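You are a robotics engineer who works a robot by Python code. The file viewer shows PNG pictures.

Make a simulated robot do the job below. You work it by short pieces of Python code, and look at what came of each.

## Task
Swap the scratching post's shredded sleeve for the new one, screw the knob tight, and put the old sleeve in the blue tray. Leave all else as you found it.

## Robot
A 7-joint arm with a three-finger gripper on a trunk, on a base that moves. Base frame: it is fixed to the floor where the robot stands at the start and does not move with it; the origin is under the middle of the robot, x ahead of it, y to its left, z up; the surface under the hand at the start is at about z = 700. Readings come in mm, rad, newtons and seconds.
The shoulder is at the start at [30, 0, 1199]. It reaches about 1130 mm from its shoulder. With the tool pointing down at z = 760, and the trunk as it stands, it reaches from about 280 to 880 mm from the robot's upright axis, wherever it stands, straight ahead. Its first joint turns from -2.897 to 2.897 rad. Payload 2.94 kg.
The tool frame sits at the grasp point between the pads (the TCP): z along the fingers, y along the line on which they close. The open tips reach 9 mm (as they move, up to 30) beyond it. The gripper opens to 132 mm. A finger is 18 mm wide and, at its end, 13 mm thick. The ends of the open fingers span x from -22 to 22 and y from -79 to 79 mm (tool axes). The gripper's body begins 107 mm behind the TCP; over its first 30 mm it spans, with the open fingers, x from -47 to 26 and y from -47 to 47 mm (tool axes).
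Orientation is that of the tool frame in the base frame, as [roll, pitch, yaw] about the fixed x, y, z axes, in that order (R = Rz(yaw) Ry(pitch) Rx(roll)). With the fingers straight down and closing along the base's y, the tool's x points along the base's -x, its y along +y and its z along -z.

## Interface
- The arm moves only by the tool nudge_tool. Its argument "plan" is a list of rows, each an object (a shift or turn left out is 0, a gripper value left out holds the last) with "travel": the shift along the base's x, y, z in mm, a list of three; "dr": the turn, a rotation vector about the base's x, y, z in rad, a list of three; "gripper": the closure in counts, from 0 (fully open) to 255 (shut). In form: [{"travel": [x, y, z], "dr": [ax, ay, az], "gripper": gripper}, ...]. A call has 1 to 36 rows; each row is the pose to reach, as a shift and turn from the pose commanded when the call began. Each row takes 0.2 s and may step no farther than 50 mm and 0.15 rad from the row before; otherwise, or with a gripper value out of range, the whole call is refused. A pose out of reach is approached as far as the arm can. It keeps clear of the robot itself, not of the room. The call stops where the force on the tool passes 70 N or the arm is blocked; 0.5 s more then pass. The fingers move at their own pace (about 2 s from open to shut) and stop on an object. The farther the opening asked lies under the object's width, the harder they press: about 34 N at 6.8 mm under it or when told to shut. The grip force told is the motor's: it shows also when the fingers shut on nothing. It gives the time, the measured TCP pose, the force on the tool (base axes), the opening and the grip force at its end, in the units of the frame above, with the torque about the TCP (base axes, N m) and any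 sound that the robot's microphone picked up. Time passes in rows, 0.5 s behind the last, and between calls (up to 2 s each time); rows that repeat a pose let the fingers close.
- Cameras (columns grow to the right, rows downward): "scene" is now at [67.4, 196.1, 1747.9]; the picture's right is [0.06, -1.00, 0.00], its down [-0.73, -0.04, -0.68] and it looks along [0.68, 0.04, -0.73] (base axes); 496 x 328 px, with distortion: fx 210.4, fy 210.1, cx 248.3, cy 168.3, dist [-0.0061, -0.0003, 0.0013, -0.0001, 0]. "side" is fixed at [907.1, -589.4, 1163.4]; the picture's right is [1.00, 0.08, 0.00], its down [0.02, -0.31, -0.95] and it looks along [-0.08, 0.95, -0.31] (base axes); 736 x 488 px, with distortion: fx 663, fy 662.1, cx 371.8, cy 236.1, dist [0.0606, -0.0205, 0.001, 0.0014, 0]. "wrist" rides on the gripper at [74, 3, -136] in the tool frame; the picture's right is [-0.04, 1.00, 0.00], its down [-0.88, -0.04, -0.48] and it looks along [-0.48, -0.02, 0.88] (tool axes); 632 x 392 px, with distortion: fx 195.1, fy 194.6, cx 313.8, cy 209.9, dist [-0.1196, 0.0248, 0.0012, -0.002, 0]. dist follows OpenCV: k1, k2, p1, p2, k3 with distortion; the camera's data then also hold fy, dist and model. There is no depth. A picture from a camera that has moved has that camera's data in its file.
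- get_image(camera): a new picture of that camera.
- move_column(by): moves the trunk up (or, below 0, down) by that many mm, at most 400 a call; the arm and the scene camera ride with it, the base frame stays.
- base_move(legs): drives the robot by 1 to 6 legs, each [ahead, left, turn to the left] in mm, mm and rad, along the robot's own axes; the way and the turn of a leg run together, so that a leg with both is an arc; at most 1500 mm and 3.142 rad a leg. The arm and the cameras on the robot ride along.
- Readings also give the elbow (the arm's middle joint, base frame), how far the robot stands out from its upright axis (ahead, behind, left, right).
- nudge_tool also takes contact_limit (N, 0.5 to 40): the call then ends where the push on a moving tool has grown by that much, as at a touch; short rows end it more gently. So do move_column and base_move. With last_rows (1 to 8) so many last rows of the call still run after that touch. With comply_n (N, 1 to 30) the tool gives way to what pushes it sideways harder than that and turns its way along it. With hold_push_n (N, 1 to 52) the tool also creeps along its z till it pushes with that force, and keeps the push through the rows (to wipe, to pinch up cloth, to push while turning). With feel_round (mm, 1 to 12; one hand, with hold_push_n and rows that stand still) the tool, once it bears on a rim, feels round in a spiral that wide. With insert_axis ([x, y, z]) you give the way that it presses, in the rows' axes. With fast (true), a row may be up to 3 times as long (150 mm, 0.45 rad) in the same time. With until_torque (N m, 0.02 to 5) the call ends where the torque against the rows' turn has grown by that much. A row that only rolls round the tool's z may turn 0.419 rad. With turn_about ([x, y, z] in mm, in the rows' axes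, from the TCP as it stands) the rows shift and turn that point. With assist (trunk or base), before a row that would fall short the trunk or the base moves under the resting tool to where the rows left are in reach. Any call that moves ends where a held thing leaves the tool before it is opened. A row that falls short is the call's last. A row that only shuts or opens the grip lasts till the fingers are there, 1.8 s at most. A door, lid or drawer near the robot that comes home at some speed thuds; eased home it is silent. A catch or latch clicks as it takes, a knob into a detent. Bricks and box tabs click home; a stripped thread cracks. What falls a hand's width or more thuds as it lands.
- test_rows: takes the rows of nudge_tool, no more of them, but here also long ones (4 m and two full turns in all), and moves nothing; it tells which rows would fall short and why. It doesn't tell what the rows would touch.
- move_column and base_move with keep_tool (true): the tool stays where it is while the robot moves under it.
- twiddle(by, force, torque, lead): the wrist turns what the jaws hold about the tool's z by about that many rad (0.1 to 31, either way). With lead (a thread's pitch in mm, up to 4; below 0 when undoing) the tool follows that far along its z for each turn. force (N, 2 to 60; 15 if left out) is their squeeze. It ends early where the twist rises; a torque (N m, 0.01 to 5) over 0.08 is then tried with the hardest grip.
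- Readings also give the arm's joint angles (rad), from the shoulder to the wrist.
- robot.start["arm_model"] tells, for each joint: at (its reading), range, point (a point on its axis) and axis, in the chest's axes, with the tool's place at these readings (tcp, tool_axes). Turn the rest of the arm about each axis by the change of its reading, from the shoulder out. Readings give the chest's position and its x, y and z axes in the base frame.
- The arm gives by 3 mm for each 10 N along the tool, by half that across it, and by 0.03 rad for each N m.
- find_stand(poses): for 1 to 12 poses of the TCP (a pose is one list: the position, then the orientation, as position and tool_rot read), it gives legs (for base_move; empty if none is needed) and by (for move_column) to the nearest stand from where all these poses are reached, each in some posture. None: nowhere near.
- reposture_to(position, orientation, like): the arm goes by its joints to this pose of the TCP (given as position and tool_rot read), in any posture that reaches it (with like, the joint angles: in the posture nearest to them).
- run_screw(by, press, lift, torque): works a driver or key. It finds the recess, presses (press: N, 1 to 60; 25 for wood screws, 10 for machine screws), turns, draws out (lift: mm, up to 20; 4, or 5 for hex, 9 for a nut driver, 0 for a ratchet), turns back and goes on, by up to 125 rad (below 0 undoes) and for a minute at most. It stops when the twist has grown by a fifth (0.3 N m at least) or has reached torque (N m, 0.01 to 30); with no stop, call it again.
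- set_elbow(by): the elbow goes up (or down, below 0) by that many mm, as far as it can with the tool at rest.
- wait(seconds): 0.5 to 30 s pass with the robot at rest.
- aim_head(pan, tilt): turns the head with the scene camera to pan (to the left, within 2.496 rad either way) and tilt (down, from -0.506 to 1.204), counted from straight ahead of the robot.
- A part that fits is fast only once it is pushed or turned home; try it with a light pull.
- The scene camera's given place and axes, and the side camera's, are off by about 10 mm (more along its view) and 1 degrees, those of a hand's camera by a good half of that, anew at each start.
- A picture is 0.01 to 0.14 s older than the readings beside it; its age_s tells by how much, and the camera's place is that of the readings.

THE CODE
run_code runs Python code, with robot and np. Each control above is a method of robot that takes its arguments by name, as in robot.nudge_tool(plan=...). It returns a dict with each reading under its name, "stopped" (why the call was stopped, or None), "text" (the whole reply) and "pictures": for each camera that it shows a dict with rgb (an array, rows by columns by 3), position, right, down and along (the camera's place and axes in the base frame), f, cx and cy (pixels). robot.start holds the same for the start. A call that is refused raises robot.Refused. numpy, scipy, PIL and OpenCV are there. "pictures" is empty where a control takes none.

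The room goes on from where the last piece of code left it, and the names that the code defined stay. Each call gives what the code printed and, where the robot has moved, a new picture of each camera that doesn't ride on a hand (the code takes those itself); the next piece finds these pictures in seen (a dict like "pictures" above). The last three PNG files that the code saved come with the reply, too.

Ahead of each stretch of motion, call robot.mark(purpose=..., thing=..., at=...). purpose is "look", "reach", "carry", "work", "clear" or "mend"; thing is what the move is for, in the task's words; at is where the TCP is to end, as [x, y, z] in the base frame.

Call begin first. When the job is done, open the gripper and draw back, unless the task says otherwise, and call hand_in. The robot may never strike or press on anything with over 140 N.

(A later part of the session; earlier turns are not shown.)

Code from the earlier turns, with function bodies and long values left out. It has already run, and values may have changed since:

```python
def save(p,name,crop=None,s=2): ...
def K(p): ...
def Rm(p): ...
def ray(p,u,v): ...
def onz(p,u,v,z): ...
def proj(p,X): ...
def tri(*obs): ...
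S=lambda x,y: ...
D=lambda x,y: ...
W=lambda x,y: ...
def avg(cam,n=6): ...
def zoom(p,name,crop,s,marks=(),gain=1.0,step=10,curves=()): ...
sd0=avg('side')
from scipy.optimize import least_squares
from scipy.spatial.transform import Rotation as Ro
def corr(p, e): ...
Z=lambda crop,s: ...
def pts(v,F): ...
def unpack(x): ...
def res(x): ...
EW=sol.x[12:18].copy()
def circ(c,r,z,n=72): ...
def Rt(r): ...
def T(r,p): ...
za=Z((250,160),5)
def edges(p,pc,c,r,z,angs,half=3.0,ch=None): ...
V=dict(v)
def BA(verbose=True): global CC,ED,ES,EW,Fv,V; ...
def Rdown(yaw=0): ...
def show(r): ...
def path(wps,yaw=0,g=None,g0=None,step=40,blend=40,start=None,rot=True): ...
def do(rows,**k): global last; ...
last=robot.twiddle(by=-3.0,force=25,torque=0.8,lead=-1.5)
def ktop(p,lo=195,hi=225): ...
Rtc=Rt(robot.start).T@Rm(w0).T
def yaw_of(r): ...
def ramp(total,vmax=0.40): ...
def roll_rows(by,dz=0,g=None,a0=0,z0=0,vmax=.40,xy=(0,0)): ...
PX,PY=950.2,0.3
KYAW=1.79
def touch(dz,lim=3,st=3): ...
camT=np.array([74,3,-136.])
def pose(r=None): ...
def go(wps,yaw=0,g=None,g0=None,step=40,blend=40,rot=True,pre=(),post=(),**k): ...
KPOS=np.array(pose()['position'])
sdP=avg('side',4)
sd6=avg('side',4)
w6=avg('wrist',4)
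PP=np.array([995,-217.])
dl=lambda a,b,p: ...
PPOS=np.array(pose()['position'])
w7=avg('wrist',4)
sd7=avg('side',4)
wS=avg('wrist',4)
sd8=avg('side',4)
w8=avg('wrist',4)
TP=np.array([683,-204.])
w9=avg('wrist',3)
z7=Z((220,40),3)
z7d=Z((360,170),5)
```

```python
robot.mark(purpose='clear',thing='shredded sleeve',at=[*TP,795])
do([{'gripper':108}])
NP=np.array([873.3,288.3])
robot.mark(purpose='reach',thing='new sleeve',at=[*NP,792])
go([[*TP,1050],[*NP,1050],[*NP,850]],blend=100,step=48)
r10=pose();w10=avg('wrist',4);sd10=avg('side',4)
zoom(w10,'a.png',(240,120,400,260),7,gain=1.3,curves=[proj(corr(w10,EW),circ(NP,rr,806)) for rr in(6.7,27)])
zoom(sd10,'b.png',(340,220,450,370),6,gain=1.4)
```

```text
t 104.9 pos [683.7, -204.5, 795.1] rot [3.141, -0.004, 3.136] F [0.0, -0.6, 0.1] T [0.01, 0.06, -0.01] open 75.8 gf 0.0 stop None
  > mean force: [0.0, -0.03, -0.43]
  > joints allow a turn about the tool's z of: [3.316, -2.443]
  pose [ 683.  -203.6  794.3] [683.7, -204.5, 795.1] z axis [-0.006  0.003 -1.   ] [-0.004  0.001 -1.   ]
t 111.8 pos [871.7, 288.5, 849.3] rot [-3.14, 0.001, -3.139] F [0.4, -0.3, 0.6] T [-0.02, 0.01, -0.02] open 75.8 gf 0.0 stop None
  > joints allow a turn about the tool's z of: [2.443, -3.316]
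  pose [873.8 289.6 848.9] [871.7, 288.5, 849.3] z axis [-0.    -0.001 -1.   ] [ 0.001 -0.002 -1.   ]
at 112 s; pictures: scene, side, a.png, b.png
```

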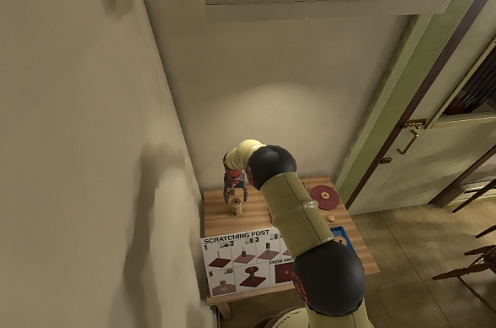

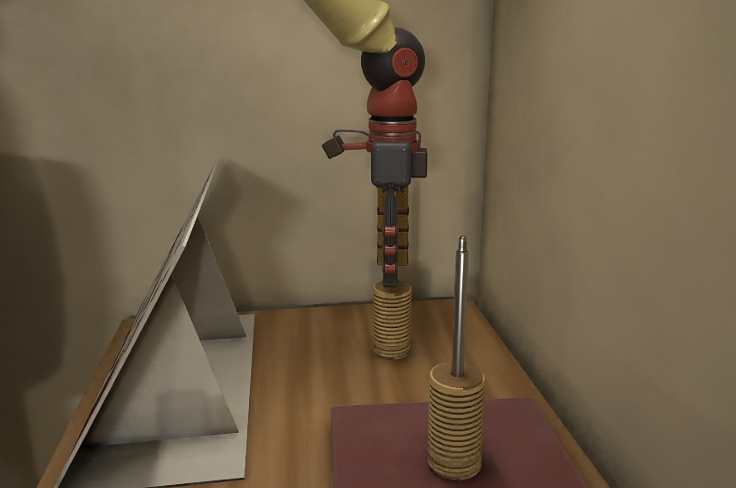

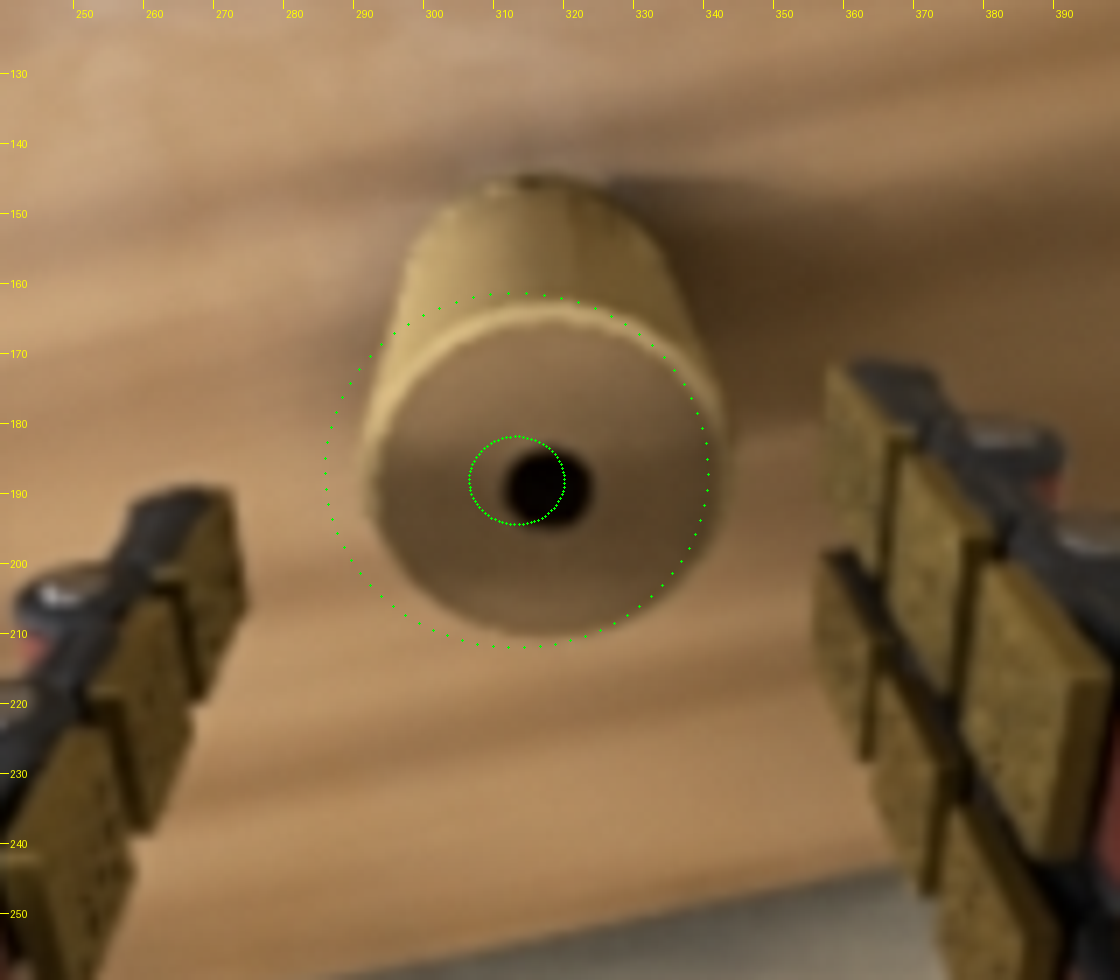

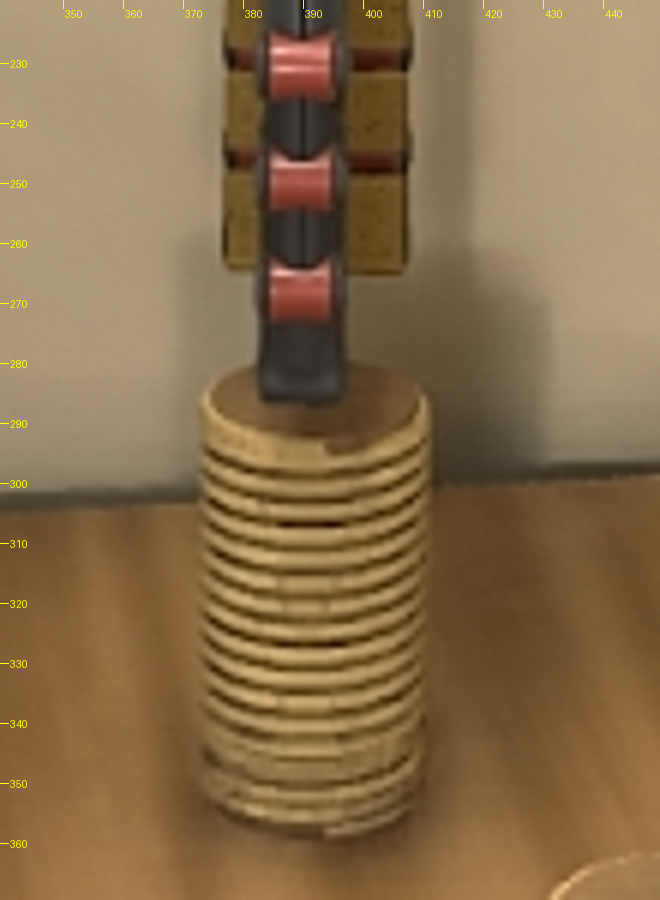

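```python
def campose(p):
    R=Rm(p).T@Rtc.T;return np.array(p['position'])-R@camT,R
h=onz(corr(w10,EW),317.9,189.3,804.5);off=h-campose(w10)[0];print(h,off,tri((corr(w10,EW),317.9,189.3),(CC['d'],*z7d(162,580))))
NP=np.array(r10['position'])[:2]+off[:2]
go([[*NP,791]],g=124,step=22,rot=False,post=[{'gripper':166}])
rN=pose();wN=avg('wrist',4)
zoom(wN,'a.png',(240,120,400,280),6,gain=1.3)
if np.linalg.norm(last['ft_force'])<9 and 50<last['opening']<60:
    robot.mark(purpose='carry',thing='new sleeve',at=[PX,PY,920])
    go([[*NP,1095],[949.3,0.3,1095],[949.3,0.3,1078]],blend=120,step=45)
r11=pose();sd11=avg('side',6);w11=avg('wrist',6)
zoom(sd11,'b.png',(410,80,520,290),5,gain=1.4)
zoom(w11,'c.png',(240,120,400,280),6,gain=1.3)
```

```text
[875.192 292.748 804.5  ] [  1.379   3.11  -44.402] (array([873.2, 292.4, 805.2]), [1.6, 1.6])
  pose [873.8 289.6 848.9] [871.7, 288.5, 849.3] z axis [-0.    -0.001 -1.   ] [ 0.001 -0.002 -1.   ]
t 114.1 pos [874.5, 291.0, 792.6] rot [-3.136, 0.0, -3.138] F [0.9, 0.3, 1.3] T [0.02, -0.03, -0.01] open 55.0 gf 29.7 stop None
  > joints allow a turn about the tool's z of: [2.443, -3.316]
  pose [875.  292.2 791.4] [874.5, 291.0, 792.6] z axis [-0.002 -0.006 -1.   ] [ 0.    -0.006 -1.   ]
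  pose [875.  292.2 791.4] [874.5, 291.0, 792.6] z axis [-0.002 -0.006 -1.   ] [ 0.    -0.006 -1.   ]
t 118.7 pos [949.2, 1.1, 1078.5] rot [-3.138, 0.003, -3.137] F [0.2, 0.3, -0.9] T [-0.01, -0.02, 0.0] open 55.0 gf 28.9 stop None
  > joints allow a turn about the tool's z of: [2.967, -2.967]
  pose [ 947.9    1.6 1077. ] [949.2, 1.1, 1078.5] z axis [ 0.001 -0.004 -1.   ] [ 0.003 -0.004 -1.   ]
at 119 s; pictures: scene, side, a.png, b.png, c.png
```

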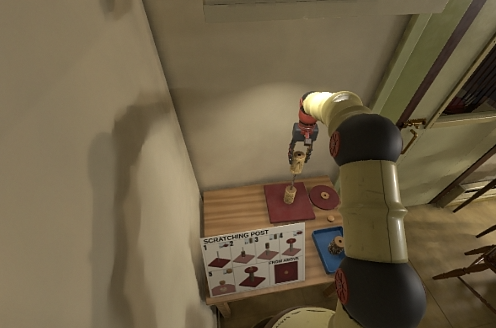

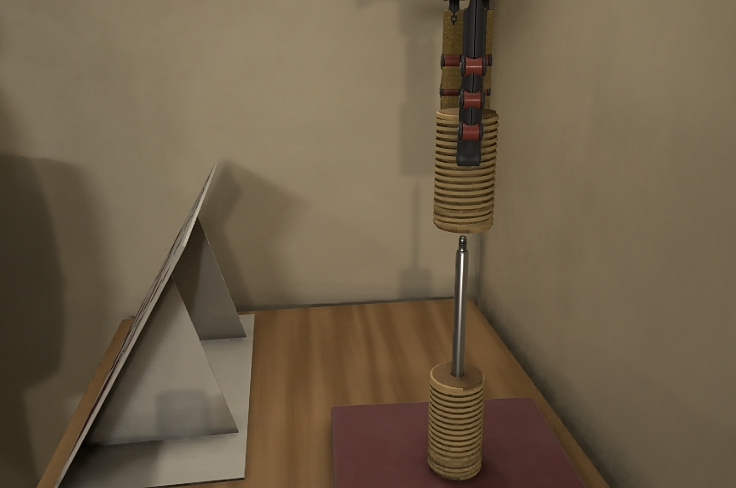

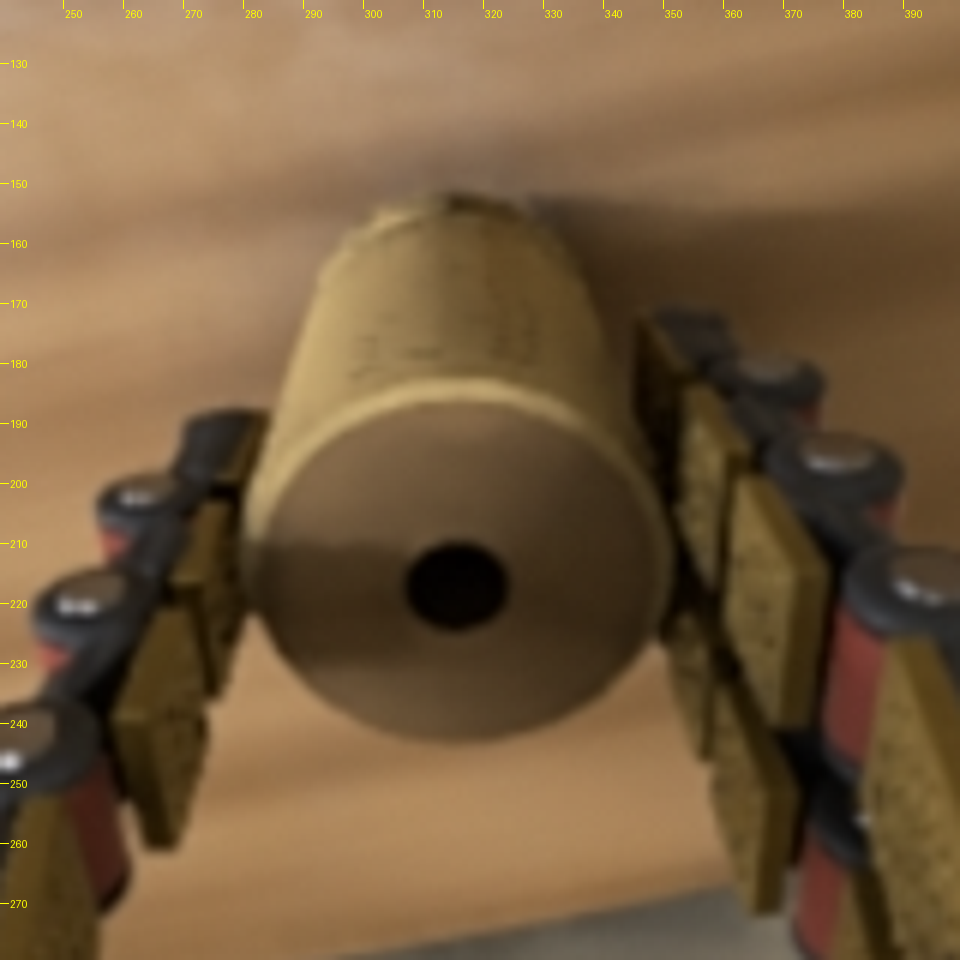

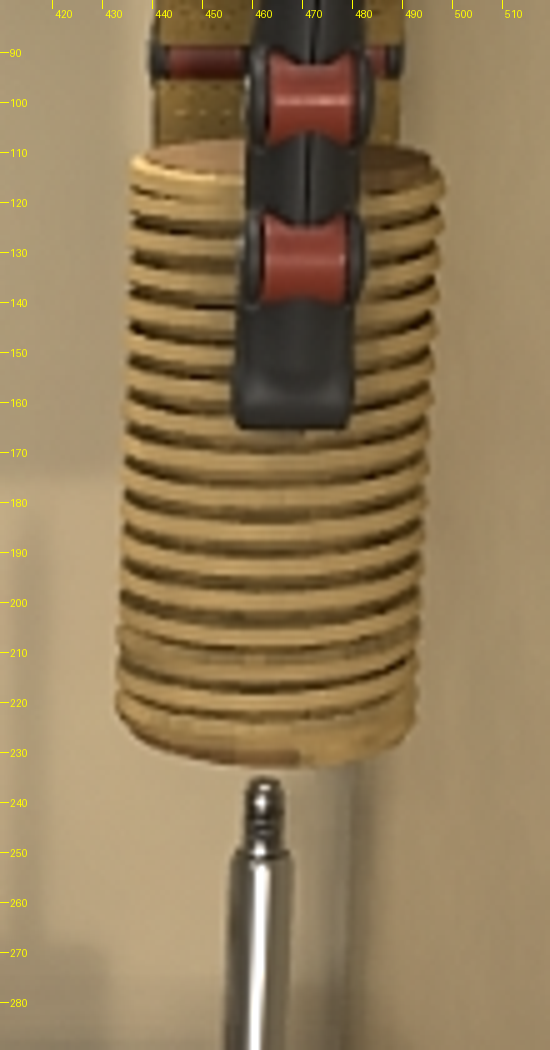

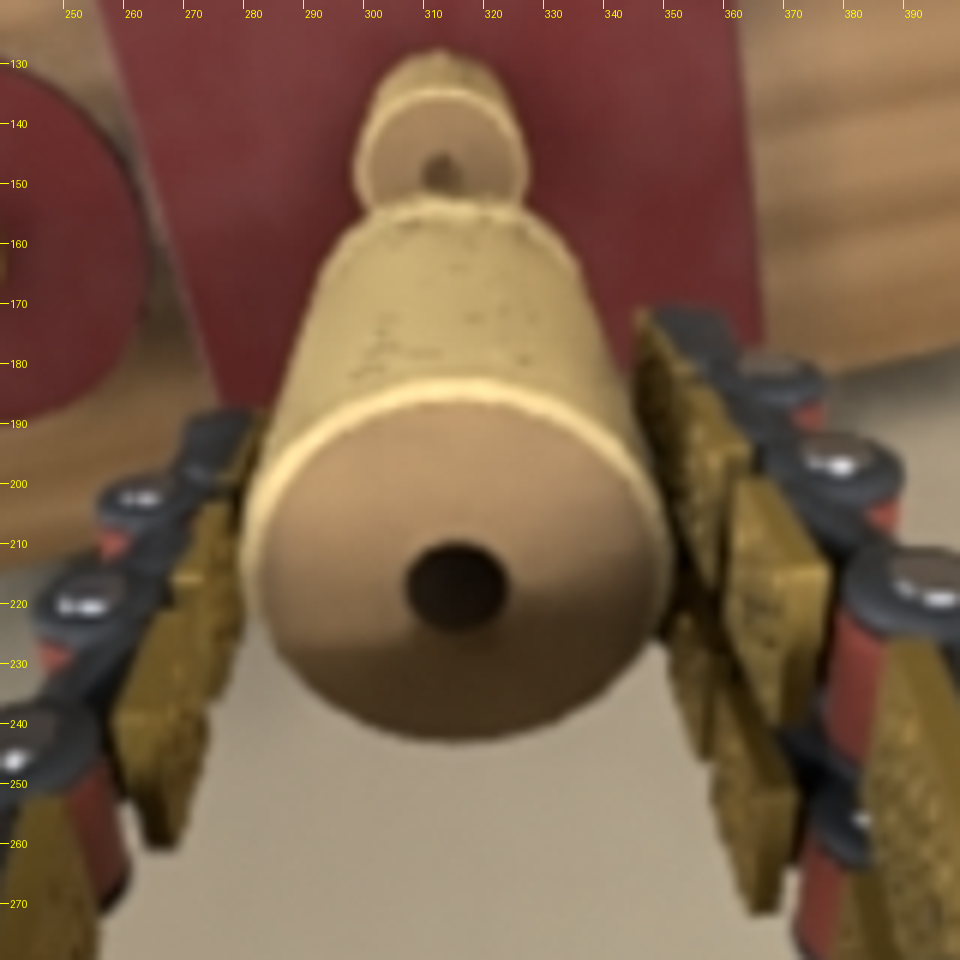

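```python
c=corr(w11,EW)
def lr(p,row,l,r,h=4):
    img=np.asarray(p['rgb'],float)[row];out=[]
    for c0 in (l,r):
        c0=int(round(c0));g=np.linalg.norm(np.diff(img[c0-h:c0+h+1],axis=0),axis=1);ww=np.clip(g-.4*g.max(),0,None)
        out.append(c0-h+.5+np.arange(2*h)@ww/ww.sum())
    return out
for row in (145,147,149):
    a=lr(w11,row,298,327.5);print('lower',np.round(a,1),onz(c,np.mean(a),row+1,828))
print('rod foot',onz(c,312.8,148.3,828))
for row,l,r,z in ((164,293,336,986),(168,291.5,337.5,995),(175,289,340,1010),(182,286.5,342.5,1030)):
    a=lr(w11,row,l,r);o=proj(c,[[949.5,0,zz] for zz in np.arange(950,1100,1.)]);print('held',np.round(a,1),round(np.mean(a),2),'axis y=0 at',np.interp(row,o[:,1],o[:,0]).round(2))
print('top hole',onz(c,315.7,217.2,campose(w11)[0][2]+13), 'old',onz(corr(w8,EW),316.7,219.9,campose(w8)[0][2]+14),campose(w8)[0])
for row in (120,150,180,210,220):
    a=lr(sd11,row,436.5-(row-120)*.037,498-(row-120)*.051);o=proj(CC['d'],[[949.0,0,zz] for zz in np.arange(1100,800,-1.)]);print(row,np.mean(a).round(2),np.interp(row,o[:,1],o[:,0]).round(2))
for row in (260,280,320,350):
    u=np.interp(row,o[:,1],o[:,0]);a=lr(sd11,row,u-6.3,u+6.3,2);print('rod',row,np.round(a,1),np.mean(a).round(2),u.round(2))
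```

```text
lower [299.  327.1] [944.33   -0.296 828.   ]
lower [298.5 327.7] [948.178  -0.439 828.   ]
lower [298.5 327.7] [952.058  -0.532 828.   ]
rod foot [948.738  -0.989 828.   ]
held [293.4 336. ] 314.74 axis y=0 at 313.33
held [292.  337.1] 314.53 axis y=0 at 313.33
held [289.8 339.8] 314.84 axis y=0 at 313.32
held [287.4 343.7] 315.52 axis y=0 at 313.32
top hole [ 947.219    1.859 1090.008] old [ 949.851    1.473 1097.82 ] [ 948.761    0.675 1083.82 ]
120 466.01 467.46
150 465.91 466.13
180 464.9 464.83
210 462.93 463.56
220 463.08 463.14
rod 260 [455.2 468. ] 461.6 461.49
rod 280 [454.5 467. ] 460.71 460.69
rod 320 [453.4 465.1] 459.25 459.11
rod 350 [452.  463.9] 457.96 457.96
at 119 s; pictures: none, as the robot has not moved
```

```python
zs_=[2,5,9,13,17,21,25,29]+list(np.linspace(34,163,27))
rows=[{'travel':[0.2*min(1,z/5),-1.5*min(1,z/5),-float(z)]} for z in zs_]
do(rows,contact_limit=7)
r12=pose();sd12=avg('side',4);w12=avg('wrist',4)
zoom(sd12,'b.png',(380,120,540,488),3,gain=1.4)
zoom(w12,'c.png',(240,120,400,280),6,gain=1.3)
```

```text
t 126.3 pos [949.8, -0.4, 924.2] rot [-3.14, 0.003, -3.137] F [0.9, 0.5, -0.7] T [0.09, -0.03, 0.01] open 55.0 gf 29.4 stop stopped in row 35: the force on the tool changed by as much as was asked; the commanded pose now lies on the row's line, as far along as the tool got
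  > joints allow a turn about the tool's z of: [2.967, -2.967]
  > stopped in row 35: the force on the tool changed by as much as was asked; the commanded pose now lies on the row's line, as far along as the tool got
  pose [949.   -1.8 923.9] [949.8, -0.4, 924.2] z axis [ 0.001 -0.002 -1.   ] [ 0.003 -0.002 -1.   ]
at 126 s; pictures: scene, side, b.png, c.png
```

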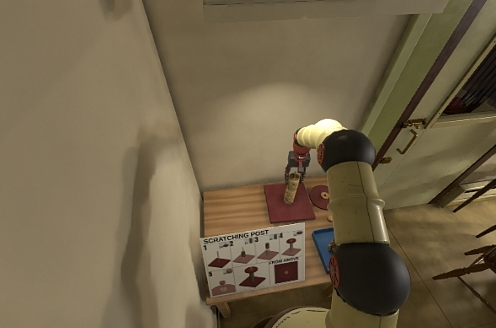

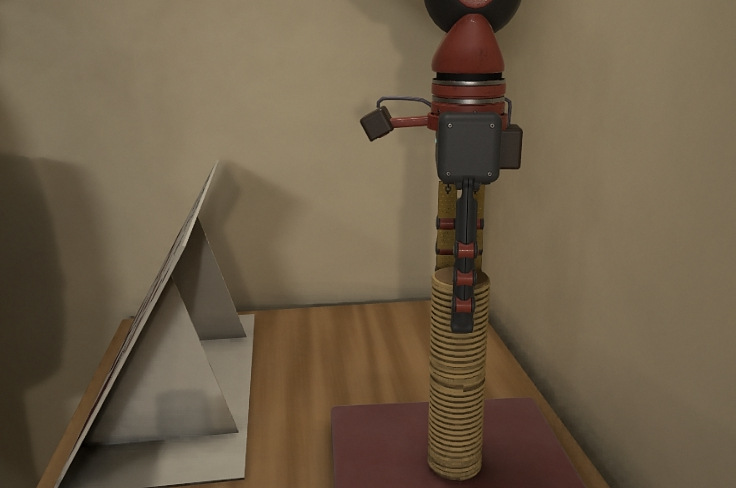

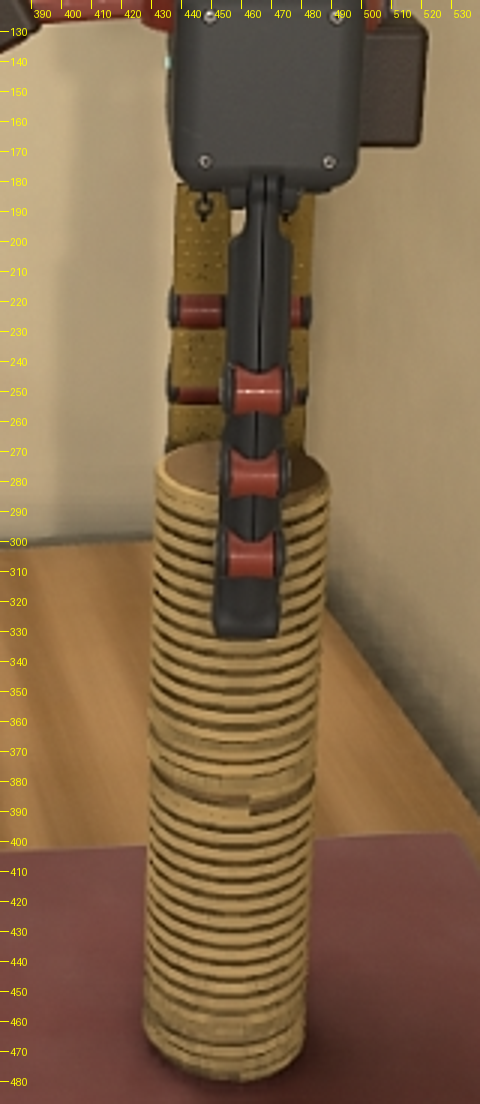

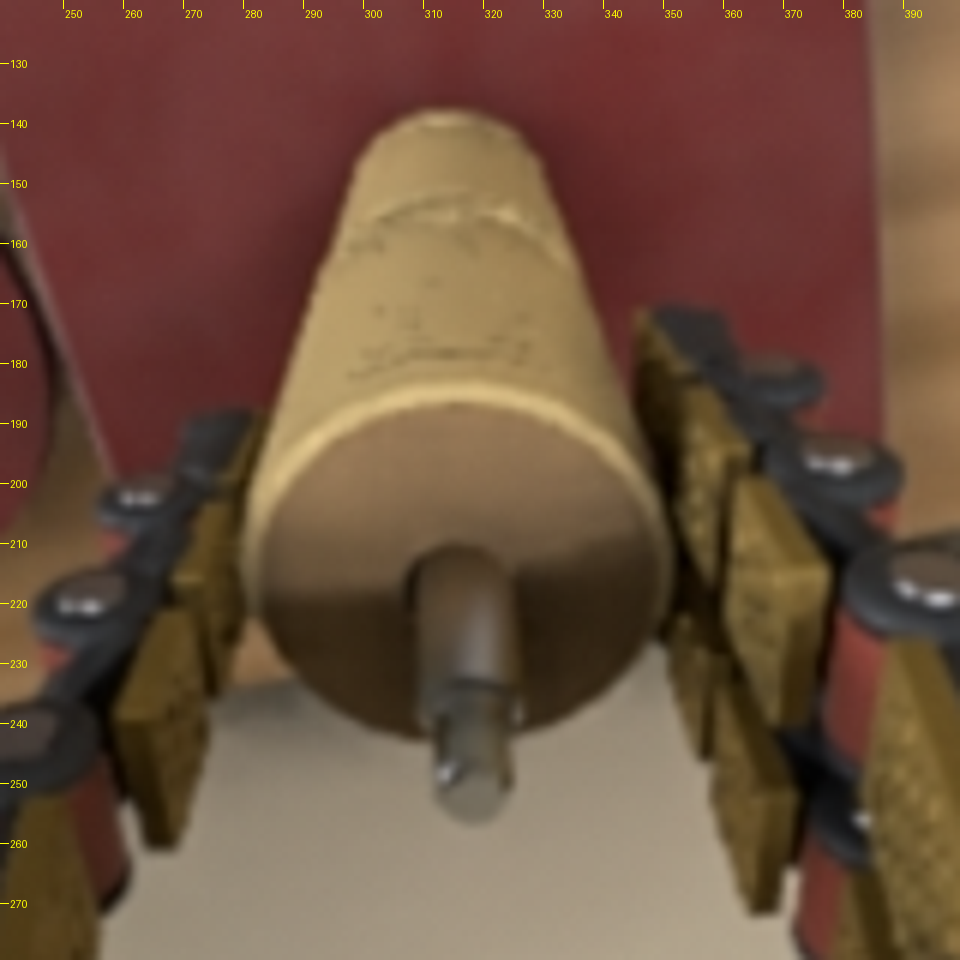

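```python
robot.mark(purpose='clear',thing='new sleeve',at=[PX,PY,924])
do([{'gripper':120}])
robot.mark(purpose='reach',thing='platform of the scratching post',at=PPOS.tolist())
go([[949.5,0,1065],[*PPOS[:2],1050],[*PPOS[:2],766]],blend=55,step=45)
r13=pose();w13=avg('wrist',4)
zoom(w13,'a.png',(240,140,400,280),7,gain=1.3,curves=[proj(corr(w13,EW),circ(PPOS,rr,726)) for rr in(6.7,22.8)])
def hole(p,u,v,h=11):
    a=np.asarray(p['rgb'],float)[int(v)-h:int(v)+h+1,int(u)-h:int(u)+h+1].sum(2);m=np.clip((a.min()+.45*(np.median(a)-a.min())-a)/10,0,1)
    yy,xx=np.mgrid[:2*h+1,:2*h+1];return int(u)-h+(xx*m).sum()/m.sum(),int(v)-h+(yy*m).sum()/m.sum()
uv=hole(w13,*proj(corr(w13,EW),[*PPOS[:2],726])[0]);h=onz(corr(w13,EW),*uv,726);off=h-campose(w13)[0];print(uv,h,off)
uv6=hole(w6,315,201);print(uv6,onz(corr(w6,EW),*uv6,campose(w6)[0][2]-17)-campose(w6)[0])
```

```text
t 127.0 pos [949.6, -0.5, 924.7] rot [-3.138, 0.003, -3.137] F [-0.1, -0.2, -0.2] T [-0.01, 0.0, -0.03] open 69.3 gf 0.0 stop None
  > mean force: [0.33, 0.12, -0.39]
  > joints allow a turn about the tool's z of: [2.967, -2.967]
  pose [949.4  -1.3 924. ] [949.6, -0.5, 924.7] z axis [ 0.002 -0.004 -1.   ] [ 0.003 -0.004 -1.   ]
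t 132.2 pos [996.2, -215.8, 763.9] rot [3.135, 0.004, 3.137] F [-0.4, -0.1, 0.3] T [0.02, -0.01, 0.01] open 69.8 gf 0.0 stop None
  > joints allow a turn about the tool's z of: [3.142, -2.618]
  pose [ 994.3 -215.1  764.7] [996.2, -215.8, 763.9] z axis [ 0.001  0.006 -1.   ] [ 0.004  0.007 -1.   ]
(np.float64(315.5513807152558), np.float64(190.88218055323915)) [ 994.9   -214.067  726.   ] [  0.581   0.998 -38.652]
(np.float64(315.9024390243902), np.float64(200.950755427216)) [  0.737   0.682 -17.   ]
at 132 s; pictures: scene, side, a.png
```

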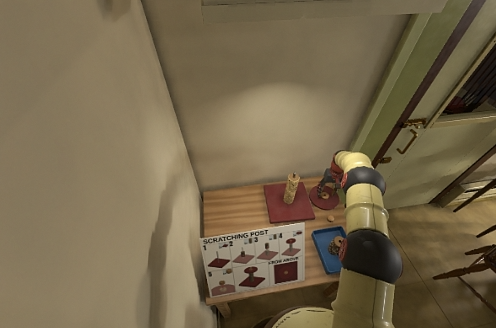

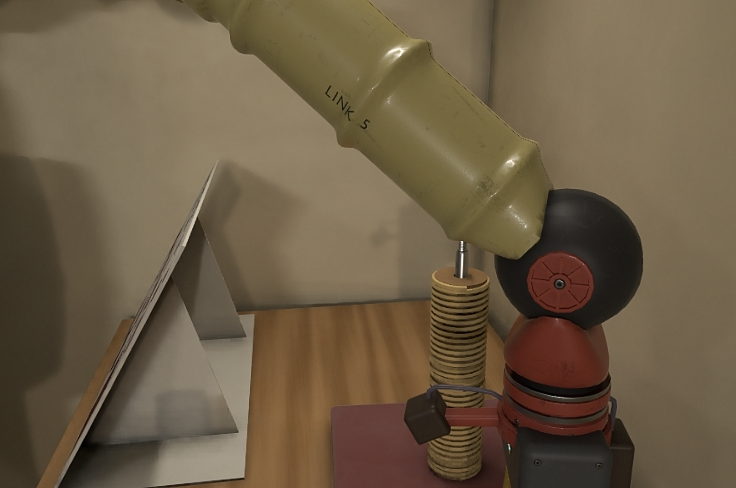

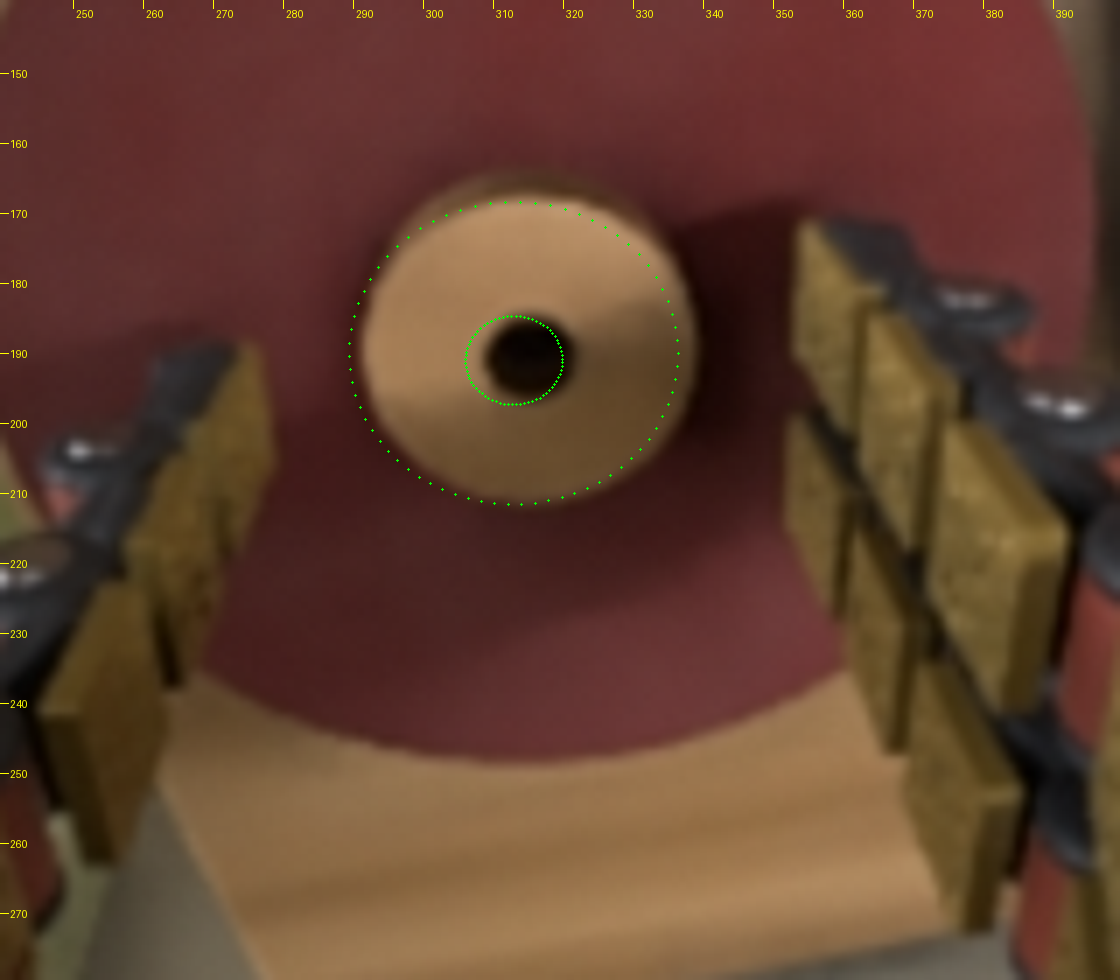

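```python
q=np.array(r13['position'])[:2]+[0,.3]
go([[*q,743.6]],g=146,step=12,rot=False,post=[{'gripper':186}])
r14=pose();w14=avg('wrist',4);print(hole(w14,315,201))
if np.linalg.norm(last['ft_force'])<9 and 42<last['opening']<48:
    robot.mark(purpose='carry',thing='platform of the scratching post',at=[PX,PY,979])
    go([[*q,1048],[949.6,-.3,1048],[949.6,-.3,1027]],yaw=Ro.from_euler('xyz',r14['tool_rot']),blend=60,step=42)
r15=pose();w15=avg('wrist',6);sd15=avg('side',6);print(hole(w15,315,201))
zoom(sd15,'b.png',(360,140,570,330),5,gain=1.4)
zoom(w15,'a.png',(160,40,480,280),4,gain=1.3)
```

```text
pose [ 994.3 -215.1  764.7] [996.2, -215.8, 763.9] z axis [ 0.001  0.006 -1.   ] [ 0.004  0.007 -1.   ]
t 134.3 pos [995.8, -215.4, 745.4] rot [3.133, 0.002, 3.137] F [0.0, -0.3, 0.1] T [-0.09, -0.02, -0.04] open 45.2 gf 30.1 stop None
  > joints allow a turn about the tool's z of: [3.142, -2.618]
  pose [ 994.9 -215.8  743.7] [995.8, -215.4, 745.4] z axis [-0.002  0.009 -1.   ] [ 0.002  0.009 -1.   ]
(np.float64(315.6609374376173), np.float64(199.44620114185332))
  pose [ 994.9 -215.8  743.7] [995.8, -215.4, 745.4] z axis [-0.002  0.009 -1.   ] [ 0.002  0.009 -1.   ]
t 139.2 pos [949.5, -2.2, 1024.0] rot [3.135, 0.002, 3.137] F [-0.2, 0.1, -2.6] T [-0.05, -0.01, -0.02] open 44.9 gf 29.8 stop None
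  > joints allow a turn about the tool's z of: [2.967, -2.967]
  pose [ 948.6   -1.3 1025. ] [949.5, -2.2, 1024.0] z axis [-0.001  0.008 -1.   ] [ 0.002  0.007 -1.   ]
(np.float64(315.8255303847537), np.float64(199.27144911902192))
at 139 s; pictures: scene, side, b.png, a.png
```

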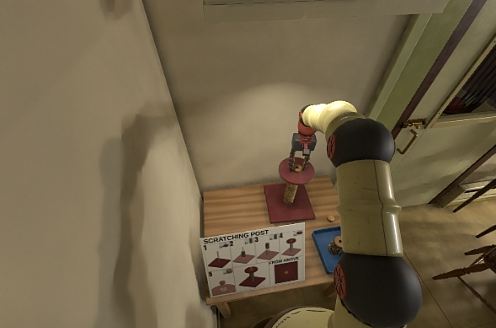

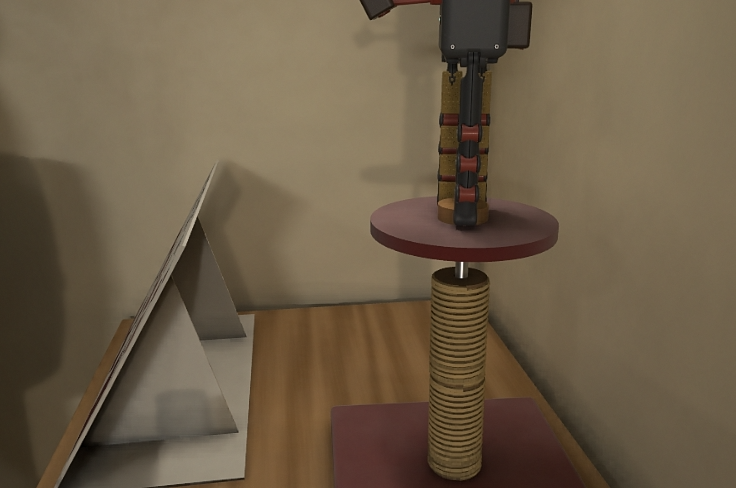

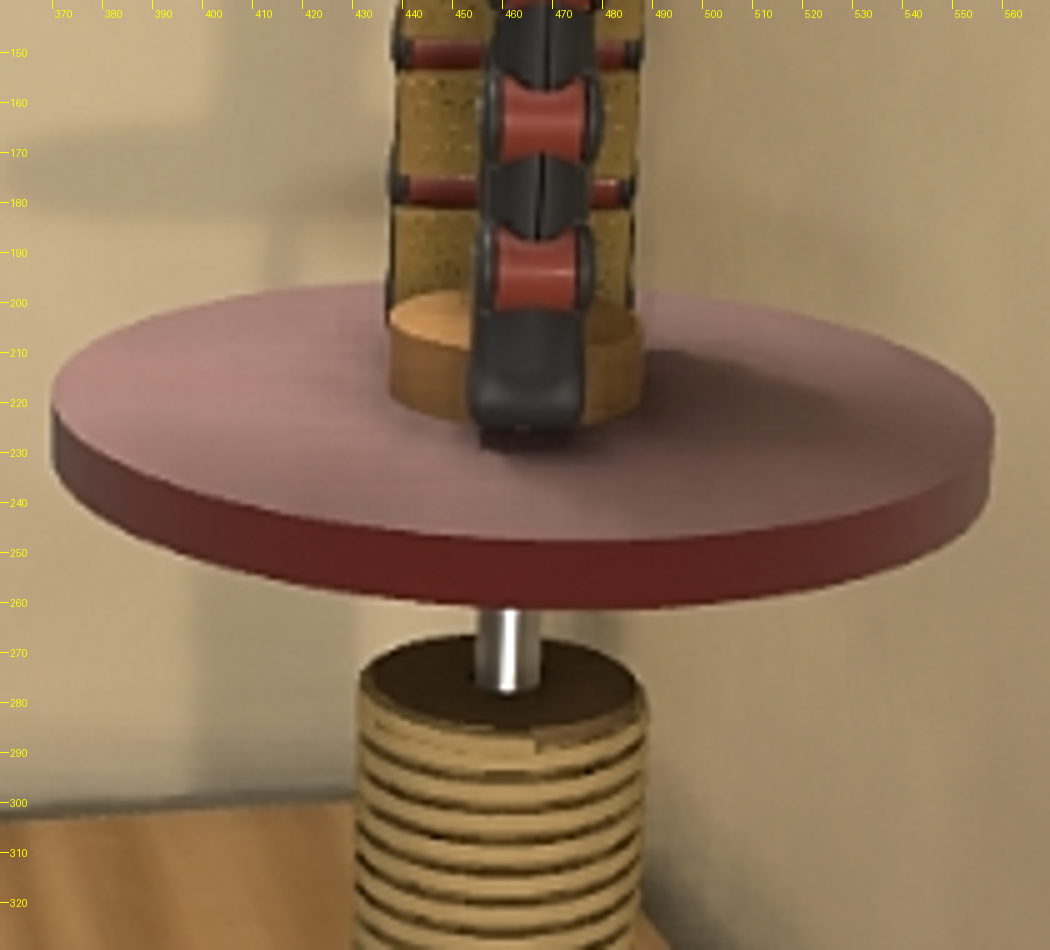

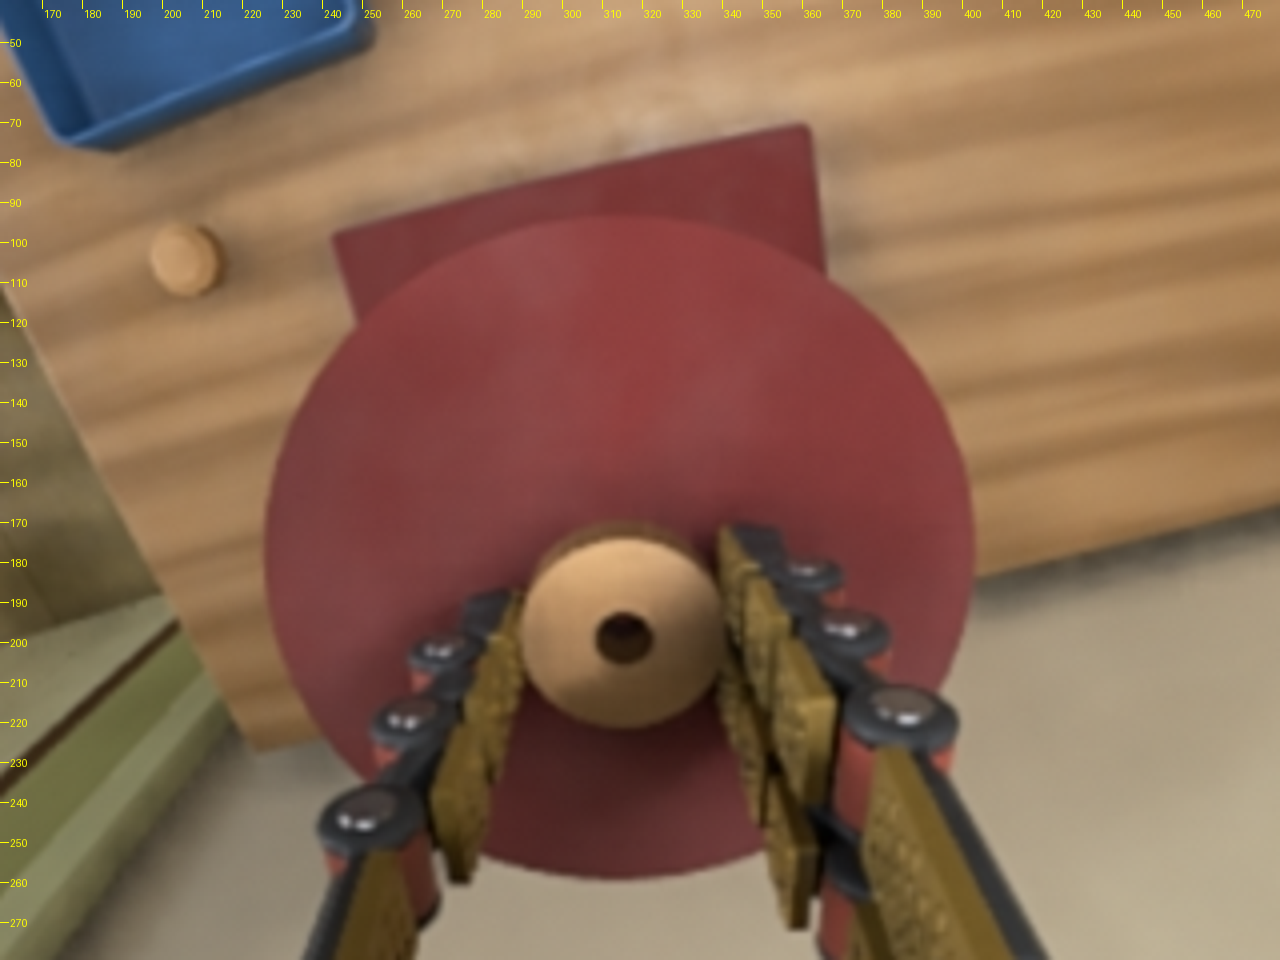

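```python
def fitplat(p,z0,angs=list(range(115,420,4))):
    c=CC['d'];x=np.array([949,0,z0])
    for it in range(2):
        e=edges(p,c,x[:2],V['plr'],x[2],angs,3)
        def rs(x):
            X=np.array([onz(c,*a,x[2]) for a in e]);t=np.arctan2(X[:,1]-x[1],X[:,0]-x[0]);f=lambda t:proj(c,np.c_[x[0]+V['plr']*np.cos(t),x[1]+V['plr']*np.sin(t),np.full(len(t),x[2])])
            a=f(t);tg=f(t+.001)-a;tg/=np.linalg.norm(tg,axis=1)[:,None];return (e-a)[:,0]*tg[:,1]-(e-a)[:,1]*tg[:,0]
        x=least_squares(rs,x,loss='soft_l1',f_scale=.3).x
    return x
print(fitplat(sd0,947),fitplat(sdP,947),fitplat(sd6,1001),fitplat(sd15,992))
rows=[{'travel':[0.5*min(1,z/4),0.8*min(1,z/4),-float(z)]} for z in [1.5,4]+list(np.arange(7,53,3.))]
do(rows,contact_limit=7)
r16=pose();w16=avg('wrist',4);sd16=avg('side',4);print(fitplat(sd16,r16['position'][2]-32.5))
zoom(sd16,'b.png',(360,140,570,330),5,gain=1.4)
zoom(w16,'a.png',(240,140,400,280),7,gain=1.3)
```

```text
[949.046   0.309 947.042] [949.073   1.322 946.925] [ 950.167    0.188 1001.11 ] [947.892  -1.746 991.774]
t 143.6 pos [950.4, -1.2, 980.9] rot [3.135, 0.002, 3.137] F [-0.7, 0.4, 0.0] T [0.03, 0.01, 0.0] open 44.9 gf 30.2 stop stopped in row 18: the force on the tool changed by as much as was asked; the commanded pose now lies on the row's line, as far along as the tool got
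  > joints allow a turn about the tool's z of: [2.967, -2.967]
  > stopped in row 18: the force on the tool changed by as much as was asked; the commanded pose now lies on the row's line, as far along as the tool got
  pose [950.9  -1.4 980.4] [950.4, -1.2, 980.9] z axis [-0.001  0.007 -1.   ] [ 0.002  0.007 -1.   ]
[949.589  -0.071 947.096]
at 144 s; pictures: scene, side, b.png, a.png
```

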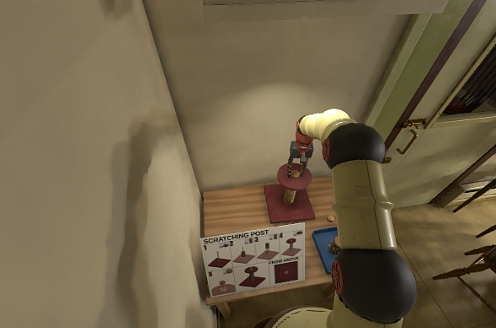

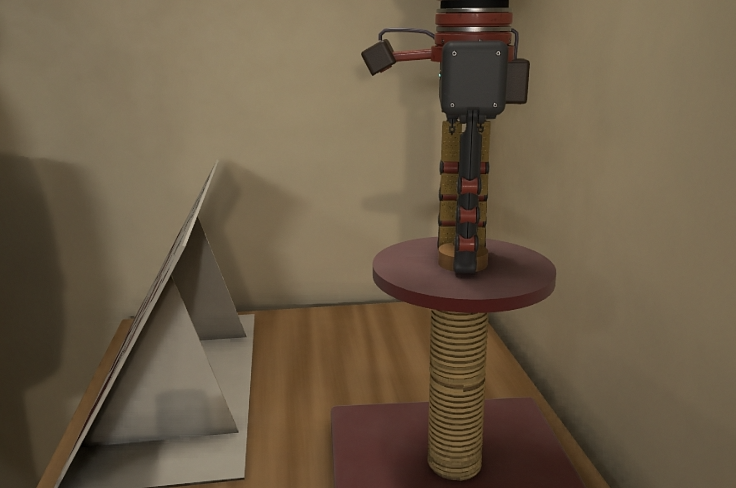

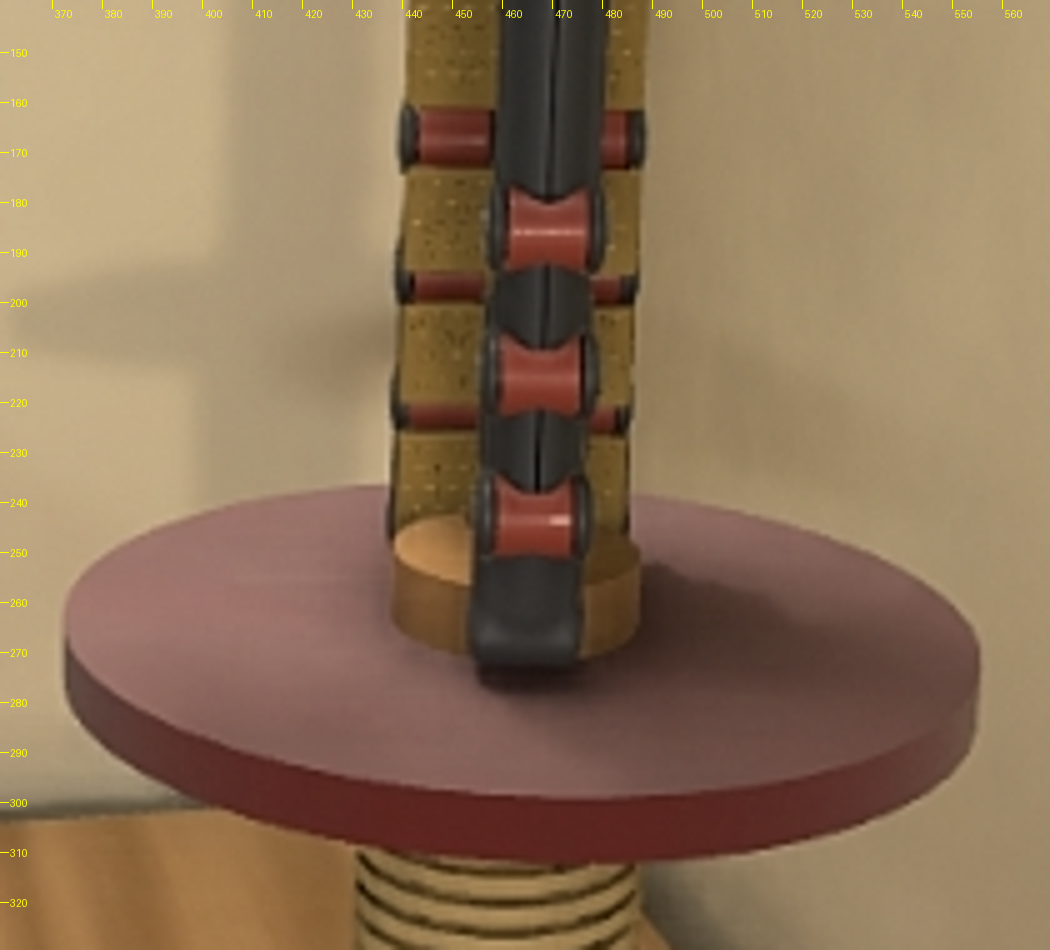

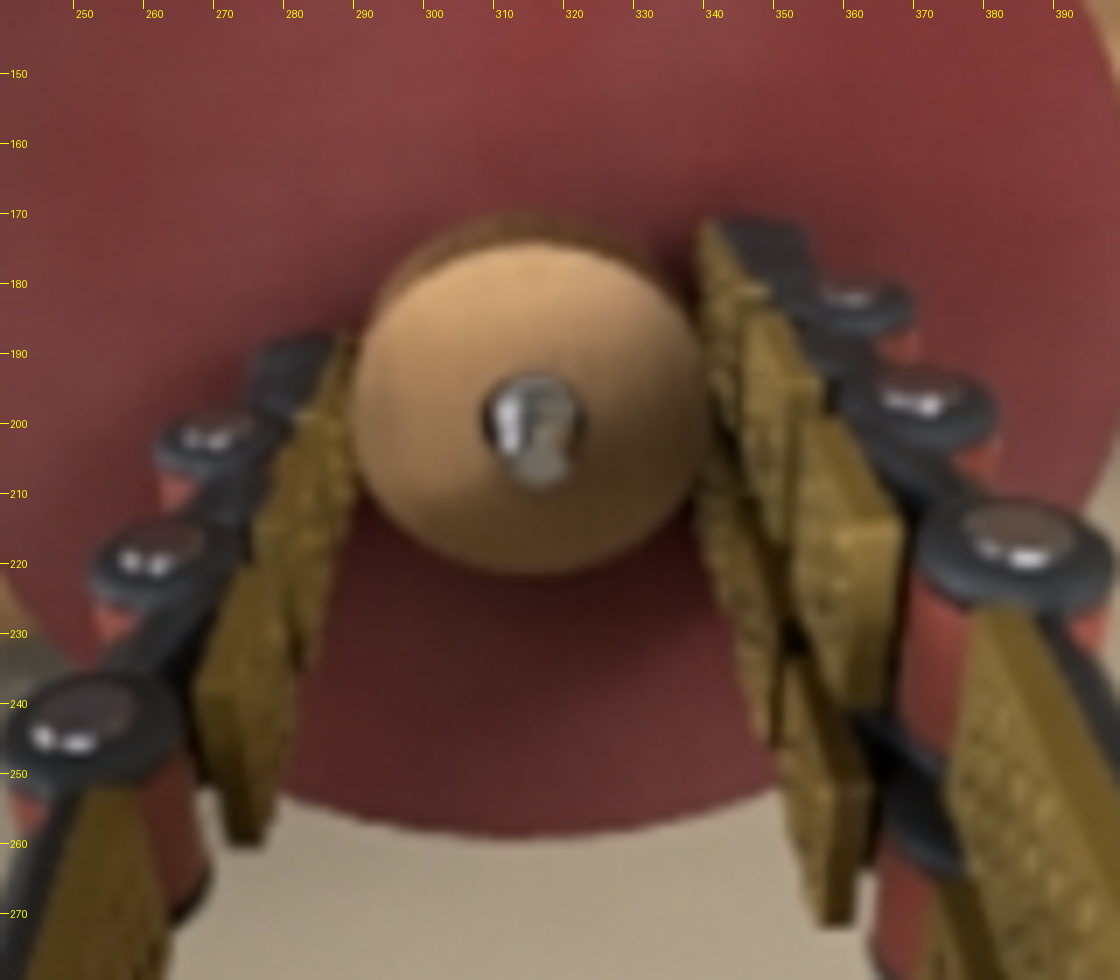

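```python
robot.mark(purpose='clear',thing='platform of the scratching post',at=[PX,PY,980])
do([{'gripper':150}])
robot.mark(purpose='reach',thing='knob',at=KPOS.tolist())
go([[950.5,-1,1045],[*KPOS[:2],1030],[*KPOS[:2],765]],yaw=KYAW,blend=60,step=45)
r17=pose();w17=avg('wrist',4);sd17=avg('side',6)
zoom(w17,'a.png',(240,140,400,280),7,gain=1.3,curves=[proj(corr(w17,EW),circ(KPOS,rr,z)) for rr,z in((17.5,720.5),(10.5,726.5))])
zoom(sd17,'b.png',(420,200,510,290),9,gain=1.4)
print(KPOS)
```

```text
t 144.3 pos [951.0, -0.5, 980.0] rot [3.135, 0.0, 3.135] F [-0.2, 0.0, 0.6] T [-0.05, -0.05, 0.0] open 54.4 gf 0.2 stop None
  > mean force: [-0.06, 0.12, 0.41]
  > joints allow a turn about the tool's z of: [2.967, -2.967]
  pose [950.4  -1.7 979.8] [951.0, -0.5, 980.0] z axis [-0.002  0.006 -1.   ] [ 0.     0.007 -1.   ]
t 149.5 pos [851.6, -221.0, 765.8] rot [3.137, 0.009, -1.353] F [-0.6, -0.2, 0.3] T [-0.03, -0.01, -0.02] open 54.4 gf 0.1 stop None
  > joints allow a turn about the tool's z of: [5.061, -0.873]
  pose [ 850.8 -221.7  765.9] [851.6, -221.0, 765.8] z axis [-0.004  0.003 -1.   ] [-0.006  0.008 -1.   ]
[ 852.817 -221.458  735.597]
at 150 s; pictures: scene, side, a.png, b.png
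```

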